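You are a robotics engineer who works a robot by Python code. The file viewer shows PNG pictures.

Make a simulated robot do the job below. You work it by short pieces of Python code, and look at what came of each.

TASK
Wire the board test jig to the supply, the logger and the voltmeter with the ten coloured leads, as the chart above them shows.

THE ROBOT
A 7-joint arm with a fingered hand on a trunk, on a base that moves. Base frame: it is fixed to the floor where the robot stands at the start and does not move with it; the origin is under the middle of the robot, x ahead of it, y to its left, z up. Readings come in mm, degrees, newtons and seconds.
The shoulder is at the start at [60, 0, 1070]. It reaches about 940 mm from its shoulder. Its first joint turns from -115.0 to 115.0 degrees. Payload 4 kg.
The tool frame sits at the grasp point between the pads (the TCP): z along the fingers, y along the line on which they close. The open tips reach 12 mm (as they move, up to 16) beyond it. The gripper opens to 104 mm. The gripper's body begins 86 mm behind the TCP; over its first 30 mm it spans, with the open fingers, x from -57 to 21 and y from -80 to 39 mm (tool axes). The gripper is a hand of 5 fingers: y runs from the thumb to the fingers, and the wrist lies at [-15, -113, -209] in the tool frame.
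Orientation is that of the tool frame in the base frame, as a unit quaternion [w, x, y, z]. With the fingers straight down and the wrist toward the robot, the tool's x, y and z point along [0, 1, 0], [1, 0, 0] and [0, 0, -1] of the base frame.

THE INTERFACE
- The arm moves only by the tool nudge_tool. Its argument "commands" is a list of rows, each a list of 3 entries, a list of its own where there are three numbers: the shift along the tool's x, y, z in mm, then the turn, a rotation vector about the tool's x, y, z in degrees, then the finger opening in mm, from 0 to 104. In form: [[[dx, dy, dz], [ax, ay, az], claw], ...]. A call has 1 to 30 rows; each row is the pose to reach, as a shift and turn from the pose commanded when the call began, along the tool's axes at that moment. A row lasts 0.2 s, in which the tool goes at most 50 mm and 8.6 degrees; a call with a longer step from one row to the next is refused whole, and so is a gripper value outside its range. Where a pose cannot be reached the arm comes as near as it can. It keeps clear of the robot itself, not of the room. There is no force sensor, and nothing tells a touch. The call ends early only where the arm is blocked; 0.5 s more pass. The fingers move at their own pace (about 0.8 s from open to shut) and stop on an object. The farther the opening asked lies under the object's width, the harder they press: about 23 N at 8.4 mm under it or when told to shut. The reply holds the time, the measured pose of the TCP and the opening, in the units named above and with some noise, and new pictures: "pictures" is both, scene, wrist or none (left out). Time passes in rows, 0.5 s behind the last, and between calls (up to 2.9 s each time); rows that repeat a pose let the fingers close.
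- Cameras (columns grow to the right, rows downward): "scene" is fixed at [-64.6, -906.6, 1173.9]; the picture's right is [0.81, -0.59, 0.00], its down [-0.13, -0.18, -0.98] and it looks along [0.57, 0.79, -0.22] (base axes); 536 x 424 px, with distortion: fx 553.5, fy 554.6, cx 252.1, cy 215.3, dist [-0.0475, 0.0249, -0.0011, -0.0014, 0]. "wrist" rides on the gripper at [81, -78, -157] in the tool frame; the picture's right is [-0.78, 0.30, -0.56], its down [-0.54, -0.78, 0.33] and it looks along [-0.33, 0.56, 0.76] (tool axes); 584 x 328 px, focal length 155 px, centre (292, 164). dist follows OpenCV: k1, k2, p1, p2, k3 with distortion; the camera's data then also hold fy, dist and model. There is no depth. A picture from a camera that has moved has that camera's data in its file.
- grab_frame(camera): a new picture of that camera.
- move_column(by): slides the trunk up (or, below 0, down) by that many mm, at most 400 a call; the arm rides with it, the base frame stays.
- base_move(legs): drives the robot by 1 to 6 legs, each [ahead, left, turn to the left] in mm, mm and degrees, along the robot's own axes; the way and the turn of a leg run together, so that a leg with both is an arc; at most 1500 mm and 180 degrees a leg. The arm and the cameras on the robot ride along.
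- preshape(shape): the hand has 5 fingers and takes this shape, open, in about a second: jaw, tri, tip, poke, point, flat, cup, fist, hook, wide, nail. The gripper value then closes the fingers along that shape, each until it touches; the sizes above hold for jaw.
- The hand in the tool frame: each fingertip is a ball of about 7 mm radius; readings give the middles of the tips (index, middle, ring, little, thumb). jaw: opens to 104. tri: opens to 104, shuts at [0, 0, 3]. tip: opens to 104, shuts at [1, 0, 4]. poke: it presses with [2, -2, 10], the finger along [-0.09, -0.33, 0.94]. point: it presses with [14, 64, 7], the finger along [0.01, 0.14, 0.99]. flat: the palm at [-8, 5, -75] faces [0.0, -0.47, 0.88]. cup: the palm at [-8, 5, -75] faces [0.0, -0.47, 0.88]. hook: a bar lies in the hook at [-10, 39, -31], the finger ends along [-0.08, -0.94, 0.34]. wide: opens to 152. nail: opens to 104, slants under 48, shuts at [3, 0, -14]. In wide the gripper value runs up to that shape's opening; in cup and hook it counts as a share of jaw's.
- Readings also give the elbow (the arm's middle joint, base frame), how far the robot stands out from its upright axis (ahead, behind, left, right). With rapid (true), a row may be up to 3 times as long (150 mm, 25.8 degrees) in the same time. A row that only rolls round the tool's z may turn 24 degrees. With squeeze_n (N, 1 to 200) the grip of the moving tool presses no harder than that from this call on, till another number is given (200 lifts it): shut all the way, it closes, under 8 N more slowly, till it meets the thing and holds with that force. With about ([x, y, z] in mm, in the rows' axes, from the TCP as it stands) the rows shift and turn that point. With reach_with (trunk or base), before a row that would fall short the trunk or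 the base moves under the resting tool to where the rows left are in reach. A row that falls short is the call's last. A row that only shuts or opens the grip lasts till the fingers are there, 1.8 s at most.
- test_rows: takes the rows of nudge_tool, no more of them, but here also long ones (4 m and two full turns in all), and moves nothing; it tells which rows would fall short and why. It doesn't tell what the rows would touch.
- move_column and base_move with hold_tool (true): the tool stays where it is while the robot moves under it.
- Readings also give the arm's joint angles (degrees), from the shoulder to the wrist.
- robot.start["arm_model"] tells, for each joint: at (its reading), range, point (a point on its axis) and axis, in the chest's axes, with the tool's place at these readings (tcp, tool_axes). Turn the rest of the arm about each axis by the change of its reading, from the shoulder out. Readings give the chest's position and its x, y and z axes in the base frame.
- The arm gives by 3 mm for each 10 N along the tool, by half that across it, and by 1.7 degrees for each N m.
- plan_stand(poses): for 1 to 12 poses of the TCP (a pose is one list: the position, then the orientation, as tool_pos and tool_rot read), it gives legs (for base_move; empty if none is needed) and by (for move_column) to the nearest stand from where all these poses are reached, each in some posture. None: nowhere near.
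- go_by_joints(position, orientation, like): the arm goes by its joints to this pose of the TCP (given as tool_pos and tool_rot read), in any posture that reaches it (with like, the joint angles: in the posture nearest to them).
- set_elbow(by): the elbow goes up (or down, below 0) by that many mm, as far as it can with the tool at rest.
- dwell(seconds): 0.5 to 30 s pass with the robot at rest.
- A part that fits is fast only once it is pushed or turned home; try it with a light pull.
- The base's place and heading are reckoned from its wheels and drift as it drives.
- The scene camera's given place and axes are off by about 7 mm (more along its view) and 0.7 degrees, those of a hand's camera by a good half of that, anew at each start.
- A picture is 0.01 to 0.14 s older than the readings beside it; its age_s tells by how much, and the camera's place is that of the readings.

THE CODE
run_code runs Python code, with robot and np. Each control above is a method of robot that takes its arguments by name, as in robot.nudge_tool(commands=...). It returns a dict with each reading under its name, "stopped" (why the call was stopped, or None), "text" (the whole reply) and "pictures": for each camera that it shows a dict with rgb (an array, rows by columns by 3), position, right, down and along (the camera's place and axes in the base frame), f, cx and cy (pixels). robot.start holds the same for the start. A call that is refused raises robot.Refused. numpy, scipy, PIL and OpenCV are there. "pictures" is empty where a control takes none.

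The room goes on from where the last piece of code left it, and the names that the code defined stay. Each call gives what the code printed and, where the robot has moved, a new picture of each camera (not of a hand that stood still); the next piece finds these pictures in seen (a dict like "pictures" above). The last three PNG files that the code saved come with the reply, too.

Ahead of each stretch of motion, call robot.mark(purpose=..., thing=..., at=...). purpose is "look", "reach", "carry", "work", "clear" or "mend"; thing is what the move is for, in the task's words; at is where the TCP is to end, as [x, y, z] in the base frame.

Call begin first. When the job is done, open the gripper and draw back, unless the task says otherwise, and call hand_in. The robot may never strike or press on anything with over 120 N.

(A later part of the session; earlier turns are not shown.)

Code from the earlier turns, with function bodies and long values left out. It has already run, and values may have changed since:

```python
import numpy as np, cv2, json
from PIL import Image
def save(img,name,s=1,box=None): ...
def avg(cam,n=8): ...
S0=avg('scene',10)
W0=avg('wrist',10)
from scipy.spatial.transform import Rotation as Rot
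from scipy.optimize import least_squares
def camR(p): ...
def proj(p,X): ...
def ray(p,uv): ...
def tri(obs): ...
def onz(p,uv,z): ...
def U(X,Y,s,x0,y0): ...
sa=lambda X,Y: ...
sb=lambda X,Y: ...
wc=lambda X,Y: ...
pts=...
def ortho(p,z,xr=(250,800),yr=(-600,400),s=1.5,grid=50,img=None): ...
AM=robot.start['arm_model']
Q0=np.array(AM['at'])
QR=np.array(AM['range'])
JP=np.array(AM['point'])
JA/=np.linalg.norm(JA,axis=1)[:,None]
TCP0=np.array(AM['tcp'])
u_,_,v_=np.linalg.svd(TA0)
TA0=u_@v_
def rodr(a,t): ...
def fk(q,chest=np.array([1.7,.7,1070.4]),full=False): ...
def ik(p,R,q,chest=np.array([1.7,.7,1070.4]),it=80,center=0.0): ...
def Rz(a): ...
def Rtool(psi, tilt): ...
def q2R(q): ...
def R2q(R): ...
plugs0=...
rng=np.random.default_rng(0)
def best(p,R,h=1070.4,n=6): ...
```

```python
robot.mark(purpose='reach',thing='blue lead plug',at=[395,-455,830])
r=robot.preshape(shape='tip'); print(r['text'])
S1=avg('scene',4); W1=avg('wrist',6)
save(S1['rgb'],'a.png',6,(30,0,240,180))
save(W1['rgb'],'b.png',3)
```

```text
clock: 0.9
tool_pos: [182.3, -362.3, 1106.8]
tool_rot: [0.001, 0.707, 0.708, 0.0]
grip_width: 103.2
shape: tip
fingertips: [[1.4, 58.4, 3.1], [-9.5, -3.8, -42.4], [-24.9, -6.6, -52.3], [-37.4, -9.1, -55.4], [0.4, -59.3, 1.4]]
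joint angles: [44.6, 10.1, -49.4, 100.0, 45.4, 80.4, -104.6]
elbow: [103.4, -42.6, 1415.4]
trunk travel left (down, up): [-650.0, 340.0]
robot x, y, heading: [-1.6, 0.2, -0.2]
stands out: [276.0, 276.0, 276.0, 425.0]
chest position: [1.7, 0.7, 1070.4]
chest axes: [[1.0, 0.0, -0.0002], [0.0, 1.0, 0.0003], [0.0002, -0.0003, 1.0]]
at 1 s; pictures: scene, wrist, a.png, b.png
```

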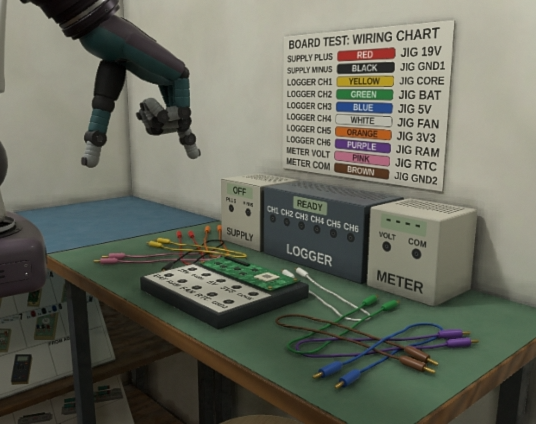

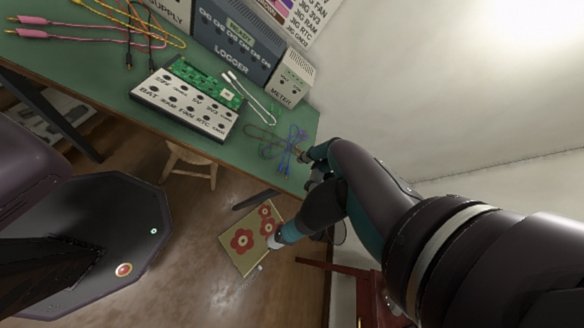

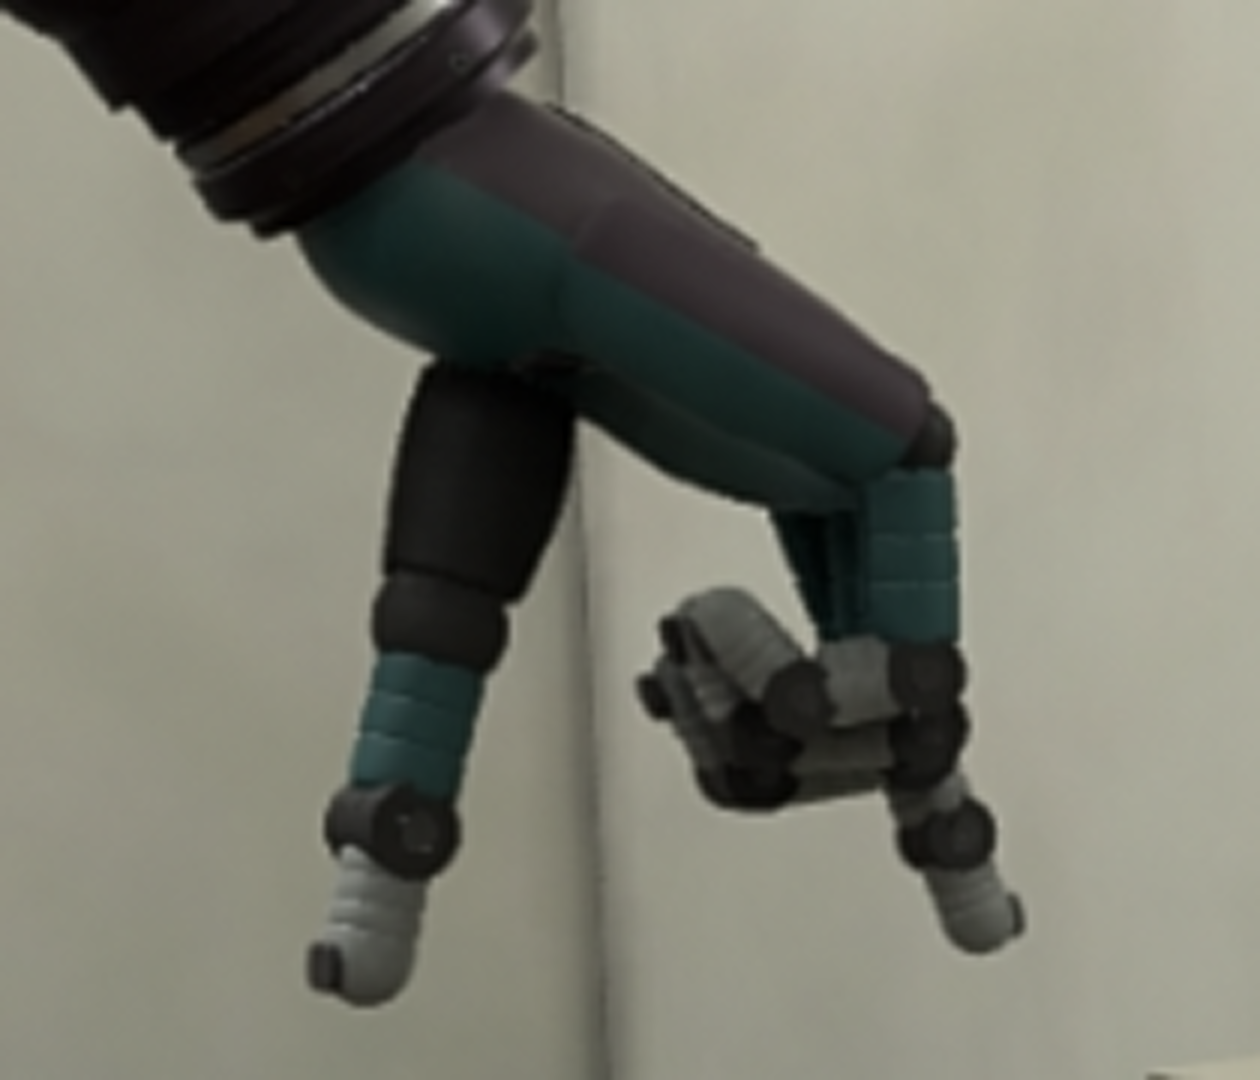

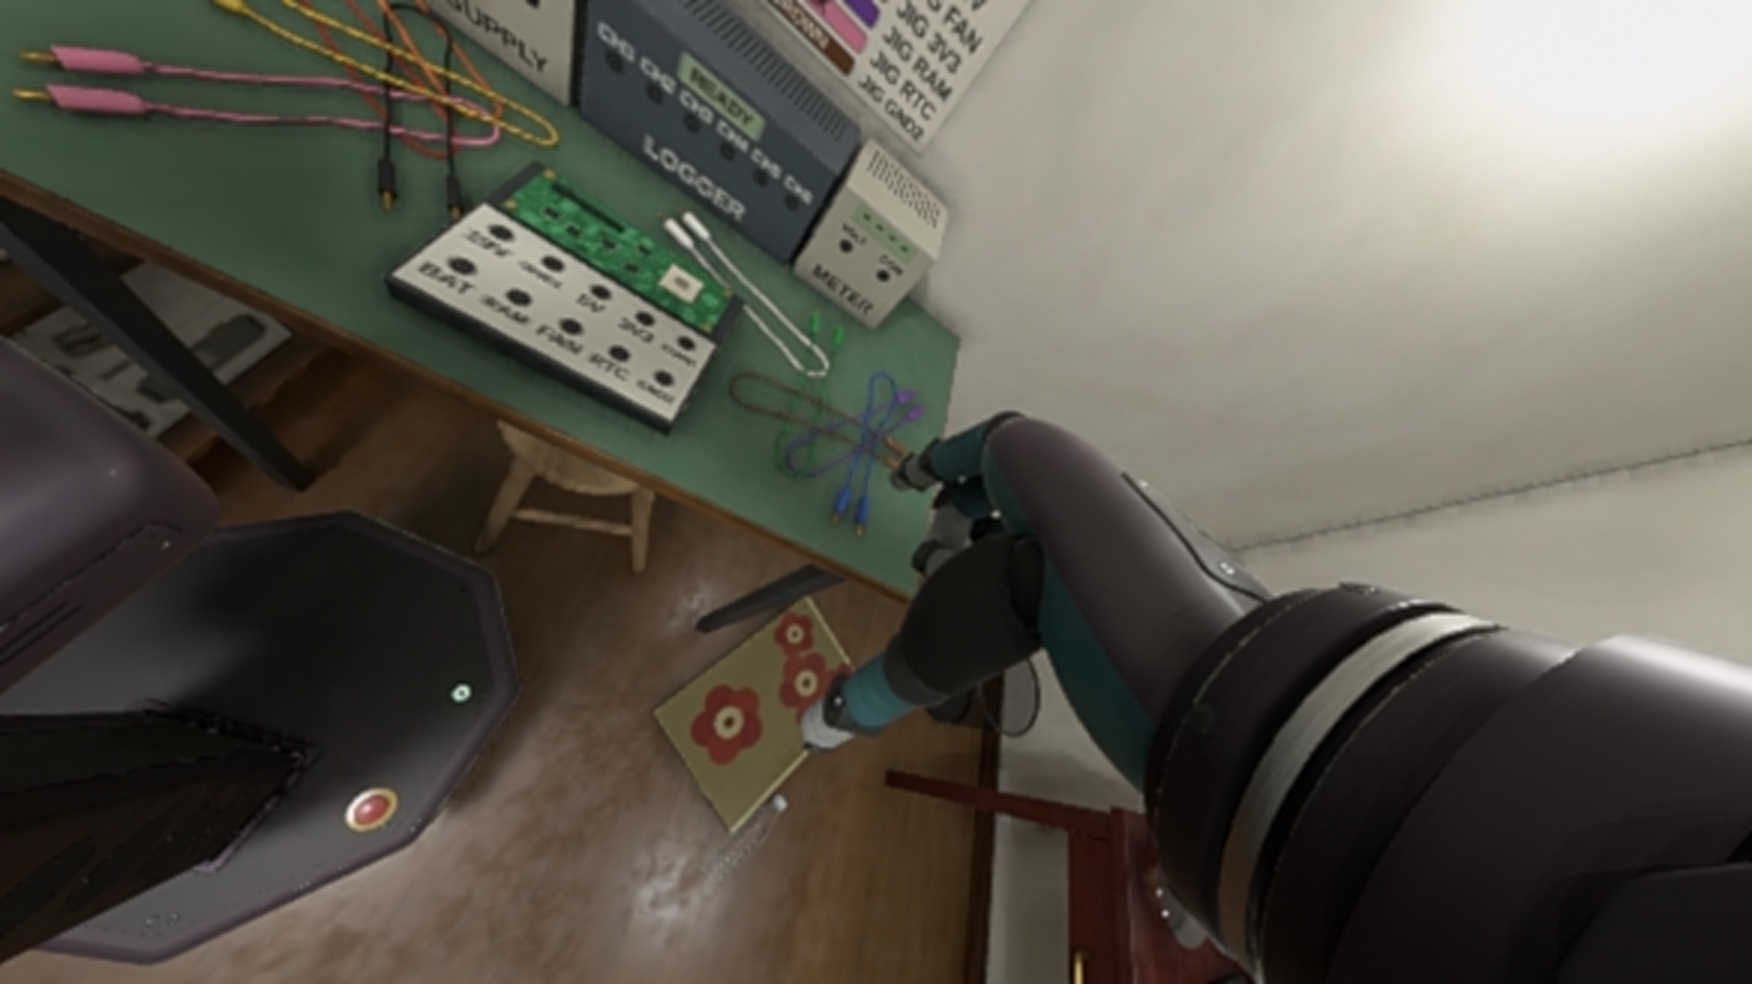

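```python
p_,R_,ps_,ax_=fk(np.zeros(7),np.zeros(3),True); print(p_,R_,ps_,ax_,sep='\n')
for nm,uv in (('stool1',(482/3,550/3)),('stool2',(640/3,570/3)),('tleg1',(305/3,485/3)),('tleg2',(702/3,627/3)),('basecorner',(520/3,690/3)),('book',(730/3,830/3)),('book2',(655/3,712/3))):
    print(nm,onz(W0,uv,0))
for uv in ((0,176/3),(400/3,385/3),(900/3,598/3)): print('edge',onz(W0,uv,820))
for uv in ((45,250),(46,280),(0,297),(30,222)): print('trunk', [ (S0['position']+ray(S0,uv)*(y-S0['position'][1])/ray(S0,uv)[1]).round() for y in (-150,-100,0)])
```

```text
[ 94.91  15.6  935.61]
[[ 0.  -0.8  0.6]
 [ 1.   0.   0. ]
 [-0.   0.6  0.8]]
[[ 59.8    0.3  -99.9 ]
 [ 59.82   0.32   0.1 ]
 [ 59.7    0.36 105.1 ]
 [ 59.61   0.44 350.16]
 [ 59.58   0.52 462.16]
 [ 59.52   0.51 700.24]
 [ 59.57   0.62 770.2 ]]
[[ 0. -0. -1.]
 [-0.  1. -0.]
 [-0.  0.  1.]
 [-0.  1. -0.]
 [-0.  0.  1.]
 [-0.  1. -0.]
 [-0.  0.  1.]]
stool1 [310.28 -25.85   0.  ]
stool2 [ 420.01 -314.89    0.  ]
tleg1 [283.27 269.67   0.  ]
tleg2 [ 363.67 -516.37    0.  ]
basecorner [ 102.28 -249.63    0.  ]
book [  -5.98 -794.59    0.  ]
book2 [ 154.33 -513.57    0.  ]
edge [251.9 136.1 820. ]
edge [256.99 -74.77 820.  ]
edge [ 320.2  -552.77  820.  ]
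trunk [array([ 133., -150.,  962.]), array([ 146., -100.,  948.]), array([172.,   0., 920.])]
trunk [array([ 130., -150.,  919.]), array([ 143., -100.,  902.]), array([169.,  -0., 868.])]
trunk [array([  69., -150.,  907.]), array([  78., -100.,  890.]), array([ 95.,   0., 855.])]
trunk [array([ 116., -150., 1004.]), array([ 128., -100.,  992.]), array([152.,   0., 970.])]
at 1 s; pictures: none, as the robot has not moved
```

```python
pZ,RZ0,psZ,axZ=fk(np.zeros(7),np.zeros(3),True)
WT=RZ0.T@(psZ[5]-pZ)   # wrist in tool frame
print(WT)
def zyz(M):
    b=np.arccos(np.clip(M[...,2,2],-1,1)); a=np.arctan2(M[...,1,2],M[...,0,2]); c=np.arctan2(M[...,2,1],-M[...,2,0]); return a,b,c
def wrap(a): return (a+180)%360-180
def Ryv(t):
    c,s=np.cos(t),np.sin(t); return np.array([[c,0,s],[0,1,0],[-s,0,c]])
def aik(p,R,sh,sw=np.arange(-100,101,5.),hd=0):
    # returns Q (n,7), elbows (n,3), swivel; both wrist branches
    Rb=Rz(hd); w=Rb.T@(np.asarray(p,float)+R@WT-sh); Rl=Rb.T@R@RZ0.T
    d=np.linalg.norm(w)
    if d>698: return np.zeros((0,7)),np.zeros((0,3)),np.zeros(0)
    n=w/d; u=np.array([0,0,1.])-n*n[2]; u/=np.linalg.norm(u); v=np.cross(n,u)
    s=np.radians(sw)[:,None]; e=w/2+np.sqrt(350**2-d*d/4)*(np.cos(s)*u+np.sin(s)*v)
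    z3=e/350; f=(w-e)/350; q4=2*np.arccos(d/700)
    x3=f-z3*np.sum(f*z3,1)[:,None]; x3/=np.linalg.norm(x3,axis=1)[:,None]; y3=np.cross(z3,x3)
    R3=np.stack([x3,y3,z3],2); a,b,c=zyz(R3); R4=R3@Ryv(q4); a2,b2,c2=zyz(np.transpose(R4,(0,2,1))@Rl)
    Q=np.degrees(np.c_[-a,b,c,np.full(len(a),q4),a2,b2,c2]); Q2=Q.copy(); Q2[:,4]=wrap(Q[:,4]+180); Q2[:,5]*=-1; Q2[:,6]=wrap(Q[:,6]+180)
    E=e@Rb.T+sh
    return np.vstack([Q,Q2]),np.vstack([E,E]),np.r_[sw,sw]
def marg(Q): return np.min(np.minimum(Q-QR[:,0],QR[:,1]-Q),-1)
SH0=np.array([61.5,1,1070.5])
Q,E,sw=aik(*fk(Q0),SH0,np.arange(-100,101,1.)); i=np.argmin(np.abs(Q-Q0).sum(1)); print(Q[i],sw[i])
def bestm(p,R,sh,swm=60):
    Q,E,sw=aik(p,R,sh,np.arange(-swm,swm+1,5.))
    if not len(Q): return -99,None,None
    m=marg(Q); m[E[:,2]<1080]=-50; i=np.argmax(m); return m[i],Q[i],sw[i]
poses={k:([*xy,826],Rtool(ps,35)) for k,(xy,ps) in plugs0.items()}
for nm,p in (('19V',(417,-42,865)),('BAT',(365,-48,865)),('GND2',(384,-215,865))):
    for ps in (186,141,96): poses[nm+str(ps)]=(p,Rtool(ps,-55))
for nm,p in (('PLUS',(610,130,901)),('COM',(660,-344,901))): poses[nm]=(p,Rtool(6.5,35))
print(list(poses))
for bx in (0,-60):
 for by in (0,-100,-200,-300):
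  for h in (1070,1170,1270):
    print(bx,by,h,[int(bestm(p,R,np.array([60+bx,by,h]))[0]) for p,R in poses.values()])
```

```text
[ -15.02 -113.3  -209.32]
[  44.88    9.99  -49.06   99.94   45.26   80.31 -104.52] -9.0
['blue', 'brown', 'green', 'purple', 'white', 'yellow', 'orange', 'black', 'pink', 'red', '19V186', '19V141', '19V96', 'BAT186', 'BAT141', 'BAT96', 'GND2186', 'GND2141', 'GND296', 'PLUS', 'COM']
0 0 1070 [-99, 27, 55, 69, 56, 36, 56, 26, 33, 41, 18, 1, 15, 13, -5, 7, 40, 13, 8, 55, 67]
0 0 1170 [-99, 25, 61, 63, 62, 43, 62, 33, 40, 47, 26, 11, 23, 21, 6, 16, 46, 21, 17, 57, 70]
0 0 1270 [-99, -99, 72, 50, 73, 54, 73, 36, 51, 58, 38, 25, 36, 33, 21, 30, 48, 34, 30, 65, 72]
0 -100 1070 [1, 28, 46, 67, 47, 42, 68, 27, 36, 53, 10, 3, 25, 3, -4, 18, 24, 1, 6, 48, 58]
0 -100 1170 [3, 30, 52, 73, 53, 48, 74, 33, 43, 59, 18, 13, 32, 12, 7, 26, 31, 11, 16, 53, 60]
0 -100 1270 [-99, 31, 63, 65, 64, 59, 63, 35, 54, 70, 31, 27, 44, 26, 22, 38, 42, 25, 29, 57, 68]
0 -200 1070 [15, 26, 42, 59, 42, 52, 64, 26, 44, 69, 8, 13, 39, 0, 7, 33, 11, -3, 13, 41, 53]
0 -200 1170 [20, 29, 48, 65, 49, 58, 57, 31, 50, 73, 17, 21, 45, 10, 16, 39, 19, 7, 21, 44, 56]
0 -200 1270 [21, 32, 59, 72, 60, 69, 43, 32, 61, 62, 30, 33, 54, 25, 29, 50, 32, 22, 34, 47, 63]
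0 -300 1070 [25, 23, 43, 56, 43, 66, 36, 22, 56, 58, 14, 27, 44, 6, 22, 40, 4, 1, 25, 30, 53]
0 -300 1170 [32, 27, 49, 62, 50, 73, 25, 25, 62, 50, 22, 33, 47, 15, 29, 44, 13, 11, 32, 29, 56]
0 -300 1270 [34, 30, 60, 67, 60, 65, -99, 18, 72, 35, 34, 45, 47, 29, 40, 45, 27, 25, 43, 9, 63]
-60 0 1070 [-99, -99, 67, 54, 68, 48, 68, 17, 45, 52, 27, 10, 25, 20, 2, 16, 45, 19, 17, 56, 68]
-60 0 1170 [-99, -99, 73, 46, 74, 54, 74, 22, 51, 58, 34, 19, 32, 27, 12, 24, 48, 27, 25, 61, 65]
-60 0 1270 [-99, -99, 65, 30, 64, 65, 63, 23, 62, 69, 45, 32, 43, 39, 26, 36, 49, 38, 37, 64, 57]
-60 -100 1070 [-99, 19, 58, 68, 59, 53, 68, 17, 47, 63, 20, 12, 34, 12, 4, 26, 31, 9, 16, 48, 71]
-60 -100 1170 [-99, 20, 64, 61, 65, 59, 62, 22, 54, 69, 27, 20, 40, 20, 13, 32, 37, 17, 24, 52, 74]
-60 -100 1270 [-99, -99, 72, 48, 72, 70, 49, 21, 64, 68, 39, 33, 51, 33, 27, 44, 48, 31, 36, 55, 67]
-60 -200 1070 [6, 19, 54, 63, 55, 63, 49, 15, 55, 69, 18, 20, 47, 10, 13, 39, 19, 5, 22, 40, 67]
-60 -200 1170 [9, 23, 61, 67, 61, 69, 41, 18, 61, 63, 26, 27, 53, 18, 21, 45, 27, 14, 29, 43, 70]
-60 -200 1270 [-99, 16, 71, 58, 72, 69, 21, 11, 70, 50, 38, 39, 57, 31, 33, 55, 39, 28, 41, 34, 72]
-60 -300 1070 [18, 17, 55, 57, 55, 71, -99, 7, 67, 45, 23, 33, 48, 15, 26, 45, 13, 9, 32, -99, 67]
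-60 -300 1170 [23, 21, 61, 62, 62, 65, -99, -99, 73, 36, 30, 39, 50, 23, 33, 48, 21, 17, 39, -99, 70]
-60 -300 1270 [23, 21, 72, 61, 72, 53, -99, -99, 64, 11, 42, 50, 51, 35, 44, 49, 34, 31, 50, -99, 72]
at 1 s; pictures: none, as the robot has not moved
```

```python
robot.mark(purpose='reach',thing='white lead plug',at=[570,-125,830])
r=robot.base_move(legs=[[0,-200,0]]); print(r['text'])
r=robot.move_column(by=200); print(r['text'])
S2=avg('scene',4); W2=avg('wrist',8)
save(W2['rgb'],'b.png',3)
```

```text
clock: 2.9
tool_pos: [183.6, -563.8, 1106.3]
tool_rot: [0.001, 0.707, 0.707, 0.0]
grip_width: 103.8
shape: tip
fingertips: [[0.6, 57.6, 1.7], [-8.5, -4.5, -47.5], [-24.6, -8.2, -55.2], [-35.2, -8.2, -61.6], [-0.5, -60.6, 2.3]]
joint angles: [44.6, 10.1, -49.4, 99.9, 45.4, 80.4, -104.6]
elbow: [106.1, -242.8, 1417.7]
trunk travel left (down, up): [-650.0, 340.0]
robot x, y, heading: [0.1, -203.0, 0.1]
stands out: [276.0, 276.0, 276.0, 425.0]
chest position: [2.5, -201.0, 1068.1]
chest axes: [[1.0, -0.0019, -0.0002], [0.0019, 1.0, 0.0005], [0.0002, -0.0005, 1.0]]
clock: 5.7
tool_pos: [183.2, -564.0, 1305.1]
tool_rot: [0.001, 0.707, 0.707, 0.0]
grip_width: 103.8
shape: tip
fingertips: [[0.6, 57.6, 1.7], [-8.5, -4.5, -47.5], [-24.6, -8.2, -55.2], [-35.2, -8.2, -61.6], [-0.5, -60.6, 2.3]]
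joint angles: [44.5, 10.2, -49.6, 100.0, 45.5, 80.4, -104.8]
elbow: [106.8, -240.7, 1615.8]
trunk travel left (down, up): [-850.0, 140.0]
robot x, y, heading: [0.1, -203.2, 0.1]
stands out: [276.0, 276.0, 276.0, 425.0]
chest position: [1.8, -203.1, 1268.7]
chest axes: [[1.0, -0.0018, -0.0002], [0.0018, 1.0, 0.0004], [0.0002, -0.0004, 1.0]]
at 6 s; pictures: scene, wrist, b.png
```

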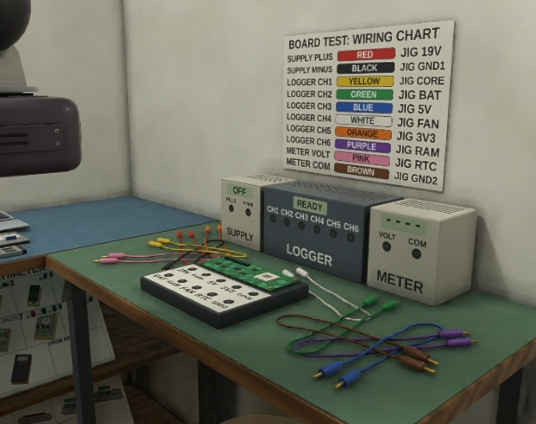

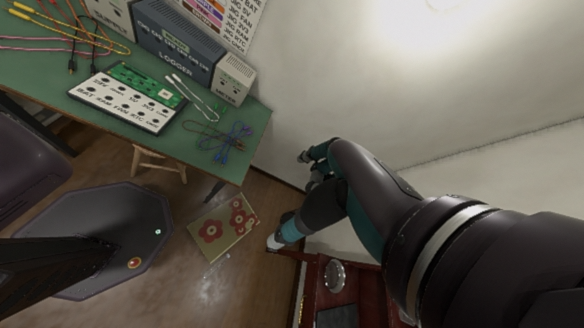

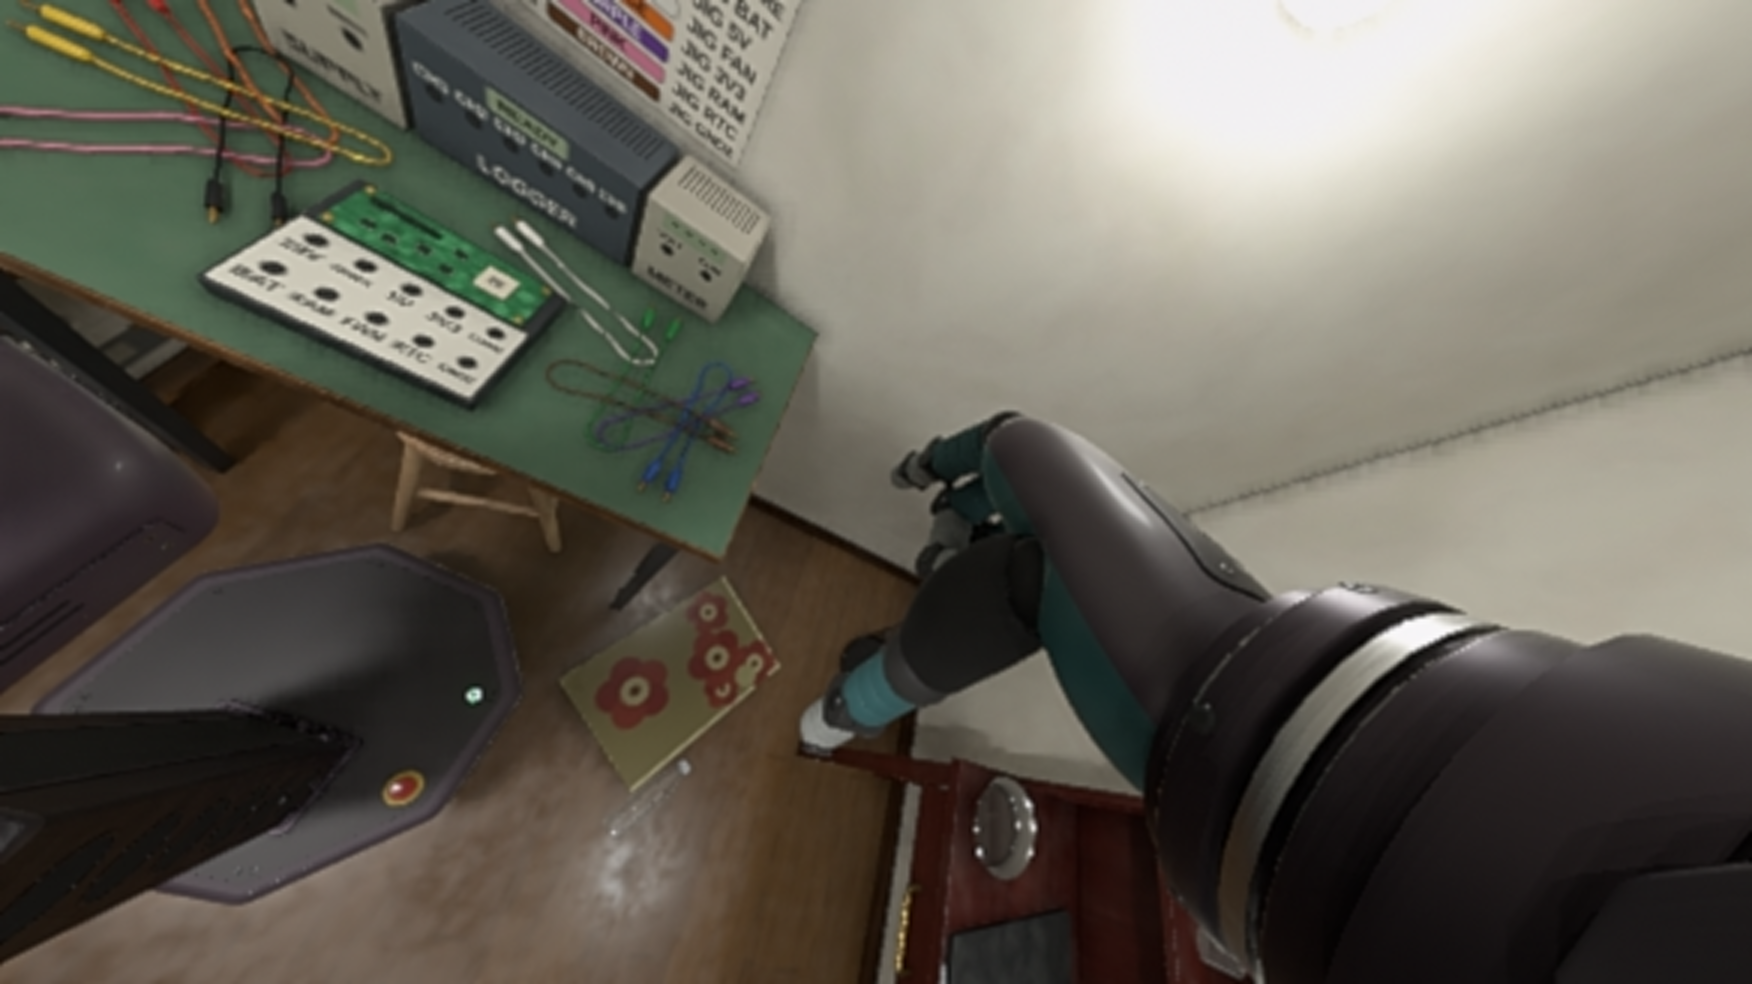

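```python
LOG=[]   # readings
VIEWS={} # name -> picture
ST={'p':np.array([183.4,-563.9,1305.7]),'R':q2R([0.001,0.707,0.707,0.0]),'g':104.,'last':r}
def slerp(R0,R1,t):
    return R0@Rot.from_rotvec(Rot.from_matrix(R0.T@R1).as_rotvec()*t).as_matrix()
def ang(R0,R1): return np.degrees(np.linalg.norm(Rot.from_matrix(R0.T@R1).as_rotvec()))
def W(p=None,R=None,g=None,v=46,b=0,w=8.2): return dict(p=None if p is None else np.array(p,float),R=R,g=g,v=v,b=b,w=w)
def plan(wps,acc=.45,start=None):
    cur=dict(start or ST); pts=[(cur['p'],cur['R'],cur['g'])]; meta=[None]
    for w in wps:
        p0,R0,g0=pts[-1]; pts.append((p0 if w['p'] is None else w['p'],R0 if w['R'] is None else w['R'],g0 if w['g'] is None else w['g'])); meta.append(w)
    n=len(pts)-1
    L=[max(np.linalg.norm(pts[i+1][0]-pts[i][0]),ang(pts[i][1],pts[i+1][1])*1.0,1e-6) for i in range(n)]
    def at(i,t): return (pts[i][0]+(pts[i+1][0]-pts[i][0])*t, slerp(pts[i][1],pts[i+1][1],t), pts[i][2]+(pts[i+1][2]-pts[i][2])*t)
    def mix(a,b,t): return (a[0]+(b[0]-a[0])*t,slerp(a[1],b[1],t),a[2]+(b[2]-a[2])*t)
    D=[];V=[]
    for i in range(n):
        t0=0 if i==0 else min(meta[i]['b']/L[i],.5); t1=1 if i==n-1 else 1-min(meta[i+1]['b']/L[i],.5)
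        for t in np.linspace(t0,t1,30): D.append(at(i,t)); V.append((meta[i+1]['v'],meta[i+1]['w']))
        if i<n-1 and meta[i+1]['b']>0:
            a=at(i,t1); c=at(i+1,min(meta[i+1]['b']/L[i+1],.5))
            for t in np.linspace(0,1,22)[1:-1]:
                D.append(mix(mix(a,pts[i+1],t),mix(pts[i+1],c,t),t)); V.append((meta[i+1]['v']*(1-t)+meta[i+2]['v']*t,meta[i+1]['w']))
    ds=np.array([np.linalg.norm(D[k+1][0]-D[k][0]) for k in range(len(D)-1)]); da=np.array([ang(D[k][1],D[k+1][1]) for k in range(len(D)-1)])
    c=np.maximum(np.maximum(ds/46,da/8.2),1e-9)          # length in full-speed rows
    vm=c/np.maximum(np.maximum(ds/np.array([v[0] for v in V[1:]]),da/np.array([v[1] for v in V[1:]])),1e-9); vm[c<=1e-9]=1
    sp=np.r_[0,np.minimum(vm[:-1],vm[1:]),0]
    for k in range(1,len(sp)): sp[k]=min(sp[k],np.sqrt(sp[k-1]**2+2*acc*c[k-1]))
    for k in range(len(sp)-2,-1,-1): sp[k]=min(sp[k],np.sqrt(sp[k+1]**2+2*acc*c[k]))
    T=np.r_[0,np.cumsum(c/np.maximum((sp[1:]+sp[:-1])/2,1e-4))]; N=max(1,int(np.ceil(T[-1])))
    out=[]
    for t in np.arange(1,N+1)*T[-1]/N:
        k=min(np.searchsorted(T,t,side='right')-1,len(D)-2); out.append(mix(D[k],D[k+1],min(1,(t-T[k])/max(T[k+1]-T[k],1e-9))))
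    out[-1]=pts[-1]
    return out
def torows(path):
    return [[[round(float(x),3) for x in ST['R'].T@(p-ST['p'])],[round(float(x),4) for x in np.degrees(Rot.from_matrix(ST['R'].T@R).as_rotvec())],round(float(g),2)] for p,R,g in path]
def test(path):
    idx=np.unique(np.linspace(0,len(path)-1,min(30,len(path))).round().astype(int))
    return robot.test_rows(commands=torows([path[i] for i in idx]))['text']
def rep(r,pr=True):
    p=np.array(r['tool_pos']); R=q2R(r['tool_rot']); dp=p-ST['p']; dr=np.degrees(Rot.from_matrix(R@ST['R'].T).as_rotvec())
    ft=np.array(r['fingertips'])
    LOG.append(dict(cp=ST['p'].copy(),cR=ST['R'].copy(),g=ST['g'],p=p,R=R,gw=r['grip_width'],ft=ft,q=np.array(r['joint angles']),chest=np.array(r['chest position']),clock=r['clock'])); ST['last']=r
    if pr: print(f"t={r['clock']} cmd={ST['p'].round(1)} d={dp.round(1)} dr={dr.round(1)} gw={r['grip_width']} idx={ft[0]} th={ft[4]} q={np.round(r['joint angles']).astype(int)} ch={r['chest position'][2]}", '' if r['stopped'] is None else 'STOPPED '+str(r['stopped']))
def run(path,**kw):
    k=0
    while k<len(path):
        m=len(path)-k; m=m if m<=30 else int(np.ceil(m/np.ceil(m/30)))
        part=path[k:k+m]; r=robot.nudge_tool(commands=torows(part),**kw); k+=m
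        ST['p'],ST['R'],ST['g']=part[-1][0].copy(),part[-1][1].copy(),part[-1][2]
        rep(r)
        if r['stopped'] is not None: print(r['text']); raise RuntimeError('stopped')
    return r
def go(wps,**kw): return run(plan(wps),**kw)
def look(name,ns=3,nw=8):
    s=avg('scene',ns); w=avg('wrist',nw)
    for p in (s,w): p['log']=LOG[-1] if LOG else None
    VIEWS[name]=(s,w); return s,w
Rw=Rtool(78,35)
mid=W([400,-330,1060],slerp(ST['R'],Rw,.6),40)
path=plan([mid]); print(len(path)); print(test(path+plan([W([562,-140,890],Rw,22)],start=dict(p=mid['p'],R=mid['R'],g=40))))
```

```text
11
every row is in reach
fingertips at the last pose, as now bent (base frame): [[620.0, -150.0, 890.0], [551.0, -173.0, 924.0], [544.0, -189.0, 921.0], [541.0, -202.0, 921.0], [504.0, -126.0, 889.0]]
at 6 s; pictures: scene, wrist
```

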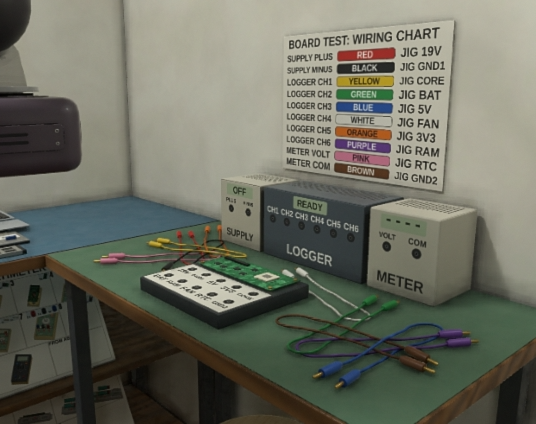

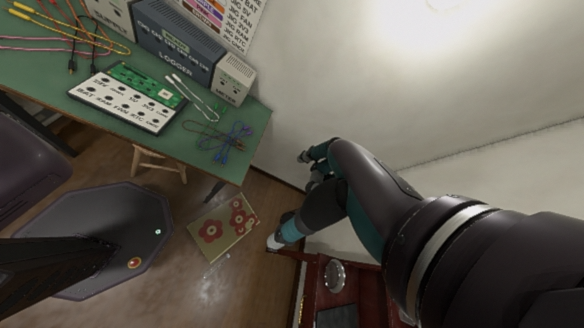

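```python
r=go([W([450,-265,990],slerp(ST['R'],Rw,.75),30)])
s,w=look('v1')
save(w['rgb'],'a.png',4,(0,0,400,280))
```

```text
t=9.6 cmd=[ 450. -265.  990.] d=[0.7 0.6 1.5] dr=[ 0.1  0.1 -0. ] gw=28.9 idx=[-0.3 21.8  3.7] th=[ -1.  -22.7   3.3] q=[  18   46  -13  127  121   48 -124] ch=1269.6
at 10 s; pictures: scene, wrist, a.png
```

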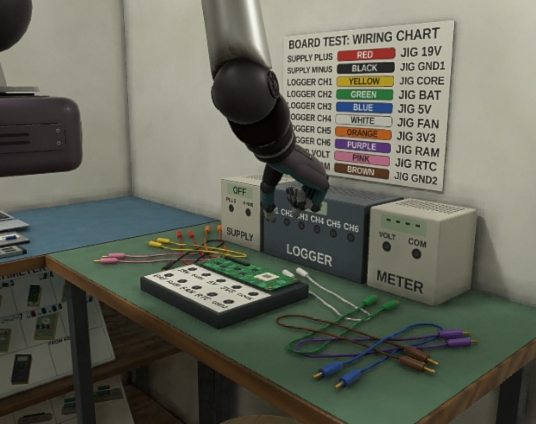

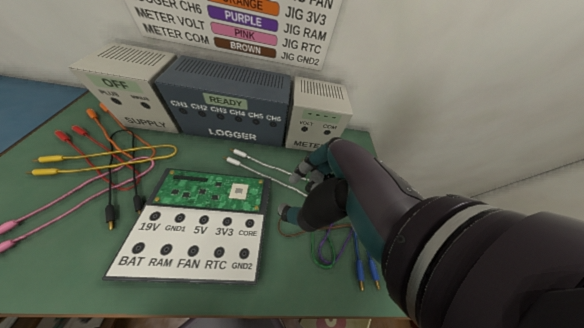

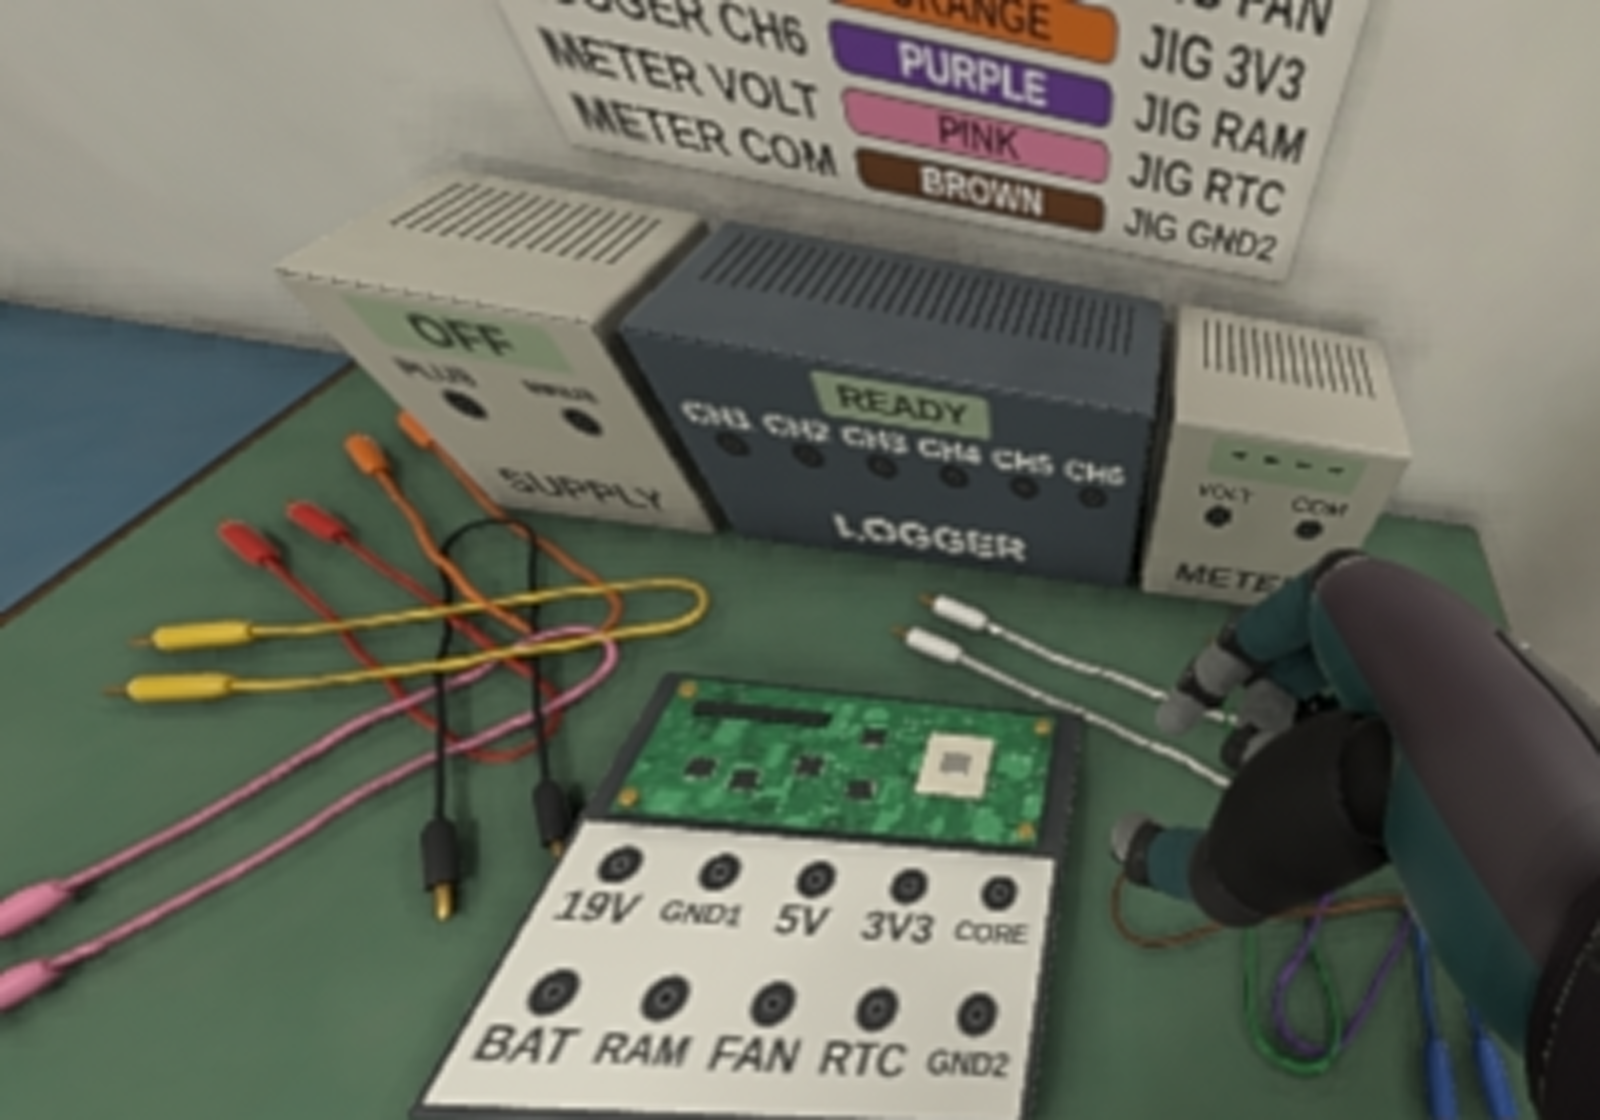

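```python
from scipy.ndimage import gaussian_filter, map_coordinates
JIGN=['19V','GND1','5V','3V3','CORE','BAT','RAM','FAN','RTC','GND2']; LOGN=['CH%d'%i for i in range(1,7)]; INSN=['PLUS','MINUS']+LOGN+['VOLT','COM']
def rays(p,u,v):
    x=(u-p['cx'])/p['f']; y=(v-p['cy'])/p.get('fy',p['f'])
    if 'dist' in p:
        k1,k2,p1,p2,k3=p['dist']; x0,y0=x,y
        for i in range(6):
            r2=x*x+y*y; k=1+k1*r2+k2*r2*r2+k3*r2**3
            x,y=(x0-(2*p1*x*y+p2*(r2+2*x*x)))/k,(y0-(p1*(r2+2*y*y)+2*p2*x*y))/k
    d=np.stack([x,y,np.ones_like(x)],-1)@camR(p).T
    return d/np.linalg.norm(d,axis=-1,keepdims=True)
def fitdisc(p,X,n,uv0=None,r0=8.5,win=1.4,mask=None):
    # returns pixel place of a socket's middle, its radius in mm, rms/contrast
    X=np.array(X,float); n=np.array(n,float); c0=proj(p,X)[0]; uv0=c0 if uv0 is None else np.array(uv0,float)
    e1=np.cross(n,[0,1,.3]); e1/=np.linalg.norm(e1); e2=np.cross(n,e1)
    A=np.c_[proj(p,X+e1)[0]-c0,proj(p,X+e2)[0]-c0]; Ai=np.linalg.inv(A); h=int(np.ceil(np.abs(A).sum(1).max()*r0*win))+4
    g=p['rgbf'].mean(2); H,Wd=g.shape
    for rep_ in range(2):
        i0,j0=int(uv0[1])-h,int(uv0[0])-h
        if i0<0 or j0<0 or i0+2*h+1>H or j0+2*h+1>Wd: return None
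        I=g[i0:i0+2*h+1,j0:j0+2*h+1]; ss=4
        uu,vv=np.meshgrid(j0+(np.arange((2*h+1)*ss)+.5)/ss,i0+(np.arange((2*h+1)*ss)+.5)/ss)
        u1,v1=np.meshgrid(j0+np.arange(2*h+1)+.5,i0+np.arange(2*h+1)+.5)
        rad=lambda u,v,c:np.hypot(Ai[0,0]*(u-c[0])+Ai[0,1]*(v-c[1]),Ai[1,0]*(u-c[0])+Ai[1,1]*(v-c[1]))
        ins=(rad(u1,v1,uv0)<r0*1.05).astype(np.uint8); M=(cv2.dilate(ins,cv2.getStructuringElement(cv2.MORPH_CROSS,(3,3)))>0)|(rad(u1,v1,uv0)<r0*win)
        def res(x,full=False):
            rr=rad(uu,vv,x[:2]); sc=.35
            f=lambda m:gaussian_filter(m,.6*ss).reshape(2*h+1,ss,2*h+1,ss).mean((1,3))
            d=f(1/(1+np.exp(np.clip((rr-x[2])/sc,-30,30)))); ring=f(np.exp(-((rr-3.2)/1.)**2))
            B=np.c_[np.ones(M.sum()),d[M],ring[M]]; c=np.linalg.lstsq(B,I[M],rcond=None)[0]; e=B@c-I[M]
            return (e,c) if full else np.r_[e,(x[2]-r0)*2]
        s=least_squares(res,np.r_[uv0,r0],diff_step=None,x_scale=[1,1,1],loss='soft_l1',f_scale=6,method='trf',jac='3-point',max_nfev=20)
        uv0=s.x[:2]
    e,c=res(s.x,True)
    return uv0,s.x[2],np.sqrt((e**2).mean())/abs(c[1]),c[1]
X0={k:tri([(S0,a),(W0,b)])[0] for k,(a,b) in pts.items() if k in JIGN+INSN}
w1=VIEWS['v1'][1]; c4=lambda X,Y:U(X,Y,4,0,0)
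g1={'19V':c4(620,863),'GND1':c4(719,871),'5V':c4(815,879),'3V3':c4(908,886),'CORE':c4(998,893),'BAT':c4(553,992),'RAM':c4(665,997),'FAN':c4(772,1003),'RTC':c4(877,1009),'GND2':c4(977,1014),
'PLUS':c4(464,405),'MINUS':c4(582,421),'CH1':c4(733,443),'CH2':c4(808,455),'CH3':c4(882,465),'CH4':c4(954,476),'CH5':c4(1024,487),'CH6':c4(1092,496),'VOLT':c4(1218,516),'COM':c4(1309,528)}
gs={k:v[0] for k,v in pts.items() if k in X0}; gs['PLUS']=sa(908,48); gs['MINUS']=sa(1009,74)
gw={k:v[1] for k,v in pts.items() if k in X0}
for k in ('PLUS','MINUS'): X0[k]=tri([(S0,gs[k]),(w1,g1[k])])[0]
nI=np.array([-np.cos(np.radians(6.5)),-np.sin(np.radians(6.5)),0]); NRM=lambda k:np.array([0,0,1.]) if k in JIGN else nI
OBS={'S':{},'W0':{},'v1':{}}
for nm,p,g in (('S',S0,gs),('W0',W0,gw),('v1',w1,g1)):
    for k in g:
        o=fitdisc(p,X0[k],NRM(k),g[k]); print(nm,k,(o[0]-g[k]),round(o[1],2),round(o[2],2),round(o[3])); OBS[nm][k]=o[0]
```

```text
S 19V [-0.17  0.41] 9.32 0.07 -181
S GND1 [-0.06  0.24] 9.39 0.06 -181
S 5V [0.02 0.27] 8.91 0.07 -153
S 3V3 [-0.01  0.15] 9.05 0.07 -144
S CORE [0.08 0.13] 9.04 0.05 -143
S BAT [0.12 0.21] 8.97 0.08 -173
S RAM [-0.02  0.2 ] 8.87 0.06 -166
S FAN [0.09 0.28] 8.82 0.06 -156
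S RTC [0.24 0.1 ] 9.09 0.06 -143
S GND2 [0.24 0.06] 8.83 0.05 -152
S CH1 [ 0.07 -0.01] 8.42 0.05 -37
S CH2 [ 0.01 -0.01] 8.69 0.05 -39
S CH3 [ 0.07 -0.08] 8.96 0.06 -36
S CH4 [-0.02  0.  ] 8.71 0.06 -36
S CH5 [0.11 0.02] 9.05 0.06 -36
S CH6 [0.09 0.13] 8.86 0.07 -35
S VOLT [0.05 0.02] 9.09 0.03 -115
S COM [0.02 0.17] 9.02 0.03 -113
S PLUS [-0.04  0.28] 8.23 0.04 -138
S MINUS [0.04 0.05] 8.45 0.04 -128
W0 19V [0.01 0.19] 8.3 0.07 -142
W0 GND1 [0.29 0.34] 8.28 0.05 -155
W0 5V [0.18 0.36] 8.0 0.07 -135
W0 3V3 [0.18 0.18] 8.33 0.05 -131
W0 CORE [0.18 0.16] 8.26 0.06 -126
W0 BAT [-0.04  0.13] 8.16 0.07 -138
W0 RAM [0.19 0.12] 8.15 0.06 -143
W0 FAN [0.29 0.16] 8.14 0.06 -131
W0 RTC [0.16 0.05] 8.14 0.04 -137
W0 GND2 [ 0.06 -0.01] 8.39 0.07 -127
W0 CH1 [-0.16  0.08] 8.8 0.07 -30
W0 CH2 [-0.09  0.25] 9.19 0.07 -32
W0 CH3 [-0.07  0.21] 8.73 0.06 -32
W0 CH4 [-0.17  0.23] 9.43 0.08 -33
W0 CH5 [-0.11  0.17] 9.82 0.1 -31
W0 CH6 [-0.23  0.25] 11.15 0.06 -45
W0 VOLT [-0.12  0.11] 8.23 0.02 -116
W0 COM [-0.06  0.12] 8.69 0.04 -109
v1 19V [0.14 0.49] 8.07 0.05 -178
v1 GND1 [0.24 0.36] 8.16 0.04 -180
v1 5V [0.29 0.17] 8.15 0.03 -181
v1 3V3 [0.29 0.16] 8.11 0.03 -176
v1 CORE [0.33 0.13] 8.09 0.04 -176
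v1 BAT [0.17 0.15] 8.15 0.04 -172
v1 RAM [0.12 0.39] 8.16 0.03 -173
v1 FAN [0.31 0.33] 8.23 0.03 -167
v1 RTC [0.03 0.18] 8.21 0.03 -162
v1 GND2 [0.05 0.25] 8.22 0.03 -160
v1 PLUS [ 0.24 -0.1 ] 8.01 0.07 -106
v1 MINUS [0.1  0.24] 8.06 0.06 -109
v1 CH1 [-0.1   0.24] 8.63 0.07 -33
v1 CH2 [0.08 0.08] 8.76 0.08 -33
v1 CH3 [0.03 0.34] 8.76 0.06 -35
v1 CH4 [-0.03  0.14] 8.51 0.08 -39
v1 CH5 [0.08 0.08] 8.66 0.06 -37
v1 CH6 [0.22 0.35] 8.79 0.06 -33
v1 VOLT [0.1  0.11] 8.01 0.04 -116
v1 COM [-0.04  0.47] 8.41 0.05 -108
at 10 s; pictures: none, as the robot has not moved
```

```python
WV={'W0':W0,'v1':w1}
def adj(p,d):  # correction in the camera's own frame: shift (mm), turn (deg)
    q=dict(p); R=camR(p); q['position']=p['position']+R@d[:3]; R2=R@Rot.from_rotvec(np.radians(d[3:6])).as_matrix(); q['right'],q['down'],q['along']=R2.T
    if len(d)>6:
        q['f']=p['f']*(1+d[6]/100)
        if 'fy' in p: q['fy']=p['fy']*(1+d[6]/100)
    return q
def wadj(p,d,c):  # correction in base frame about point c
    q=dict(p); Rr=Rot.from_rotvec(np.radians(d[3:6])).as_matrix(); q['position']=c+Rr@(p['position']-c)+d[:3]; q['right'],q['down'],q['along']=(Rr@camR(p)).T; return q
MP=np.array([81,-78,-157.]); MR=camR({'right':np.array([-0.78,0.30,-0.56]),'down':np.array([-0.54,-0.78,0.33]),'along':np.array([-0.33,0.56,0.76])})
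def mount_nom(L):
    ps=[];Rs=[]
    for p,tp,tR in L: ps.append(tR.T@(p['position']-tp)); Rs.append(tR.T@camR(p))
    return np.mean(ps,0),Rot.from_matrix(np.array(Rs)).mean().as_matrix(),np.std(ps,0)
MP,MR,sd=mount_nom([(W0,np.array(robot.start['tool_pos']),q2R(robot.start['tool_rot'])),(W2,np.array([183.2,-564.0,1305.1]),q2R([0.001,0.707,0.707,0.0])),(w1,LOG[-1]['p'],LOG[-1]['R'])]); print(MP,MR,sd)
def toolof(p): R=camR(p)@MR.T; return p['position']-R@MP,R
def struct(x):
    S={}; ex=Rz(x[3])[:,0]; ey=Rz(x[3])[:,1]
    for i,k in enumerate(JIGN): S[k]=x[:3]+ey*(2-i%5)*x[4]-ex*(i//5)*x[5]
    ex=Rz(x[9])[:,0]; ey=Rz(x[9])[:,1]
    for i,k in enumerate(LOGN): S[k]=x[6:9]+ey*(2.5-i)*x[10]
    for k,j in (('PLUS',11),('MINUS',14),('VOLT',17),('COM',20)): S[k]=x[6:9]+ex*x[j]+ey*x[j+1]+np.array([0,0,x[j+2]])
    return S
xs0=np.r_[428,-125,846,6.5,42,52, 654,-100,901,6.5,42, 0,240,0, 0,185,0, 0,-185,0, 0,-245,0.]
CAL={'xs':xs0,'sc':np.zeros(7),'wm':np.zeros(7),'dr':np.zeros(3),'pv':{}}
EXTRA=[]  # (view name or ('S',view), point in tool frame, uv, sigma)
def bundle(sp=.7,sr=.12,verbose=True):
    names=list(WV); n=len(names)
    def un(x): return x[:23],x[23:30],x[30:37],x[37:40],{k:x[40+6*i:46+6*i] for i,k in enumerate(names)}
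    def res(x,det=False):
        xs,sc,wm,dr,pv=un(x); S=struct(xs); out=[];D={}
        cs=adj(S0,sc); e=np.array([proj(cs,S[k])[0]-uv for k,uv in OBS['S'].items()]); out.append(e.ravel()/.15); D['S']=e
        C={};TT={}
        for nm in names:
            p=WV[nm]; tp,tR=toolof(p); q=wadj(p,pv[nm],tp)
            if nm=='W0': q=wadj(q,np.r_[dr[:2],0,0,0,dr[2]],np.zeros(3))
            TT[nm]=toolof(q); q=adj(q,wm); C[nm]=q
            if OBS.get(nm):
                ks=list(OBS[nm]); e=proj(q,np.array([S[k] for k in ks]))-np.array([OBS[nm][k] for k in ks]); out.append(e.ravel()/.15); D[nm]=e
            out.append(pv[nm]/np.r_[sp,sp,sp,sr,sr,sr])
        ee=[]
        for cam,nm,pt,uv,sg in EXTRA:
            tp,tR=TT[nm]; e=proj(cs if cam=='S' else C[nm],tp+tR@pt)[0]-uv; out.append(e/sg); ee.append(e)
        if ee: D['extra']=np.array(ee)
        out+= [sc/np.r_[7,7,10,.7,.7,.7,.3],wm/np.r_[4,4,6,.4,.4,.4,.3],dr/np.r_[4,4,.3],xs[[13,16,19,22]]/.2,(xs[[11,17]]-xs[[14,20]])/.2,xs[[11,17]]/3,[(xs[3]-xs[9])/3]]
        return D if det else np.concatenate(out)
    x0=np.r_[CAL['xs'],CAL['sc'],CAL['wm'],CAL['dr'],np.concatenate([CAL['pv'].get(k,np.zeros(6)) for k in names])]
    s=least_squares(res,x0,loss='soft_l1',f_scale=2)
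    CAL['xs'],CAL['sc'],CAL['wm'],CAL['dr'],CAL['pv']=un(s.x); sd=np.sqrt(np.diag(np.linalg.inv(s.jac.T@s.jac)))
    global SK,SC
    SK=struct(CAL['xs']); SC=adj(S0,CAL['sc'])
    if verbose:
        print('xs',CAL['xs']);print('sd',sd[:23]); print('sc',CAL['sc'],sd[23:30]); print('wm',CAL['wm'],sd[30:37]); print('dr',CAL['dr'])
        D=res(s.x,True)
        for k,e in D.items(): print(k,len(e),'rms',np.sqrt((e**2).mean()).round(2),CAL['pv'].get(k,''))
    return res(s.x,True)
D=bundle()
s1=VIEWS['v1'][0]
def draw(p,items,box,s,img=None):
    x0,y0,x1,y1=[int(v) for v in box]; im=cv2.resize((p['rgb'] if img is None else img)[y0:y1,x0:x1],None,fx=s,fy=s,interpolation=cv2.INTER_CUBIC)
    for it in items:
        kind=it[0]; col=it[-1]
        if kind=='ball':
            uv=proj(p,it[1])[0]; d=it[1]-p['position']; d/=np.linalg.norm(d); a=np.cross(d,[0,0,1]); a/=np.linalg.norm(a); b=np.cross(d,a); t=np.linspace(0,2*np.pi,40)[:,None]
            L=proj(p,it[1]+it[2]*(np.cos(t)*a+np.sin(t)*b)); cv2.polylines(im,[((L-[x0,y0])*s*16-8).astype(np.int32)],False,col,1,cv2.LINE_AA,4)
        elif kind=='line':
            L=proj(p,np.array(it[1])); cv2.polylines(im,[((L-[x0,y0])*s*16-8).astype(np.int32)],False,col,1,cv2.LINE_AA,4)
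        elif kind=='pt':
            for L in proj(p,np.array(it[1])): cv2.circle(im,tuple(((L-[x0,y0])*s*16-8).astype(int).tolist()),32,col,-1,cv2.LINE_AA,4)
    return im
def scam(s): return adj(dict(s,position=S0['position'],right=S0['right'],down=S0['down'],along=S0['along']),CAL['sc'])
def wcam(w,nm=None):
    q=w if nm not in CAL['pv'] else wadj(w,CAL['pv'][nm],toolof(w)[0]); t=toolof(q); q=adj(q,CAL['wm']); q['tool']=t; return q
def hs(ims):
    h=max(i.shape[0] for i in ims); return np.hstack([np.pad(i,((0,h-i.shape[0]),(0,4),(0,0))) for i in ims])
def put(im,name='a.png'): Image.fromarray(im).save(name)
wq=wcam(w1,'v1'); tp,tR=wq['tool']
it=[('ball',tp+tR@np.array(v),7,(255,0,0)) for v in ([0.7,22,3.7],[0.2,-22.5,3.3])]
put(hs([draw(wq,it,(265,150,335,235),10),draw(scam(s1),it,(255,170,335,235),10)]))
```

```text
[  80.94  -78.16 -155.97] [[-0.78 -0.53 -0.33]
 [ 0.3  -0.78  0.55]
 [-0.56  0.33  0.76]] [0.35 0.88 0.22]
xs [ 427.58 -122.37  840.91    5.85   43.05   52.1   650.87  -99.59  899.8     5.83   42.06   -0.22  245.08    0.     -0.23  185.18    0.03   -0.2  -185.21
   -0.02   -0.19 -245.14   -0.02]
sd [4.68 2.82 5.42 0.26 0.39 0.49 5.68 3.1  5.19 0.3  0.4  0.58 2.47 0.18 0.57 1.86 0.18 0.51 1.73 0.17 0.53 2.27 0.17]
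sc [ 0.56  5.86  3.94 -0.14 -0.48  0.02  0.05] [4.73 4.54 7.67 0.11 0.25 0.13 0.29]
wm [ 0.   -0.33 -2.98  0.2   0.25  0.29 -0.12] [2.81 3.47 4.79 0.21 0.18 0.22 0.29]
dr [-0.42 -1.4  -0.01]
S 20 rms 0.04 
W0 18 rms 0.03 [-0.01 -0.04  0.   -0.05 -0.02  0.01]
v1 20 rms 0.02 [ 0.    0.04  0.06  0.05 -0.01 -0.03]
at 10 s; pictures: a.png
```

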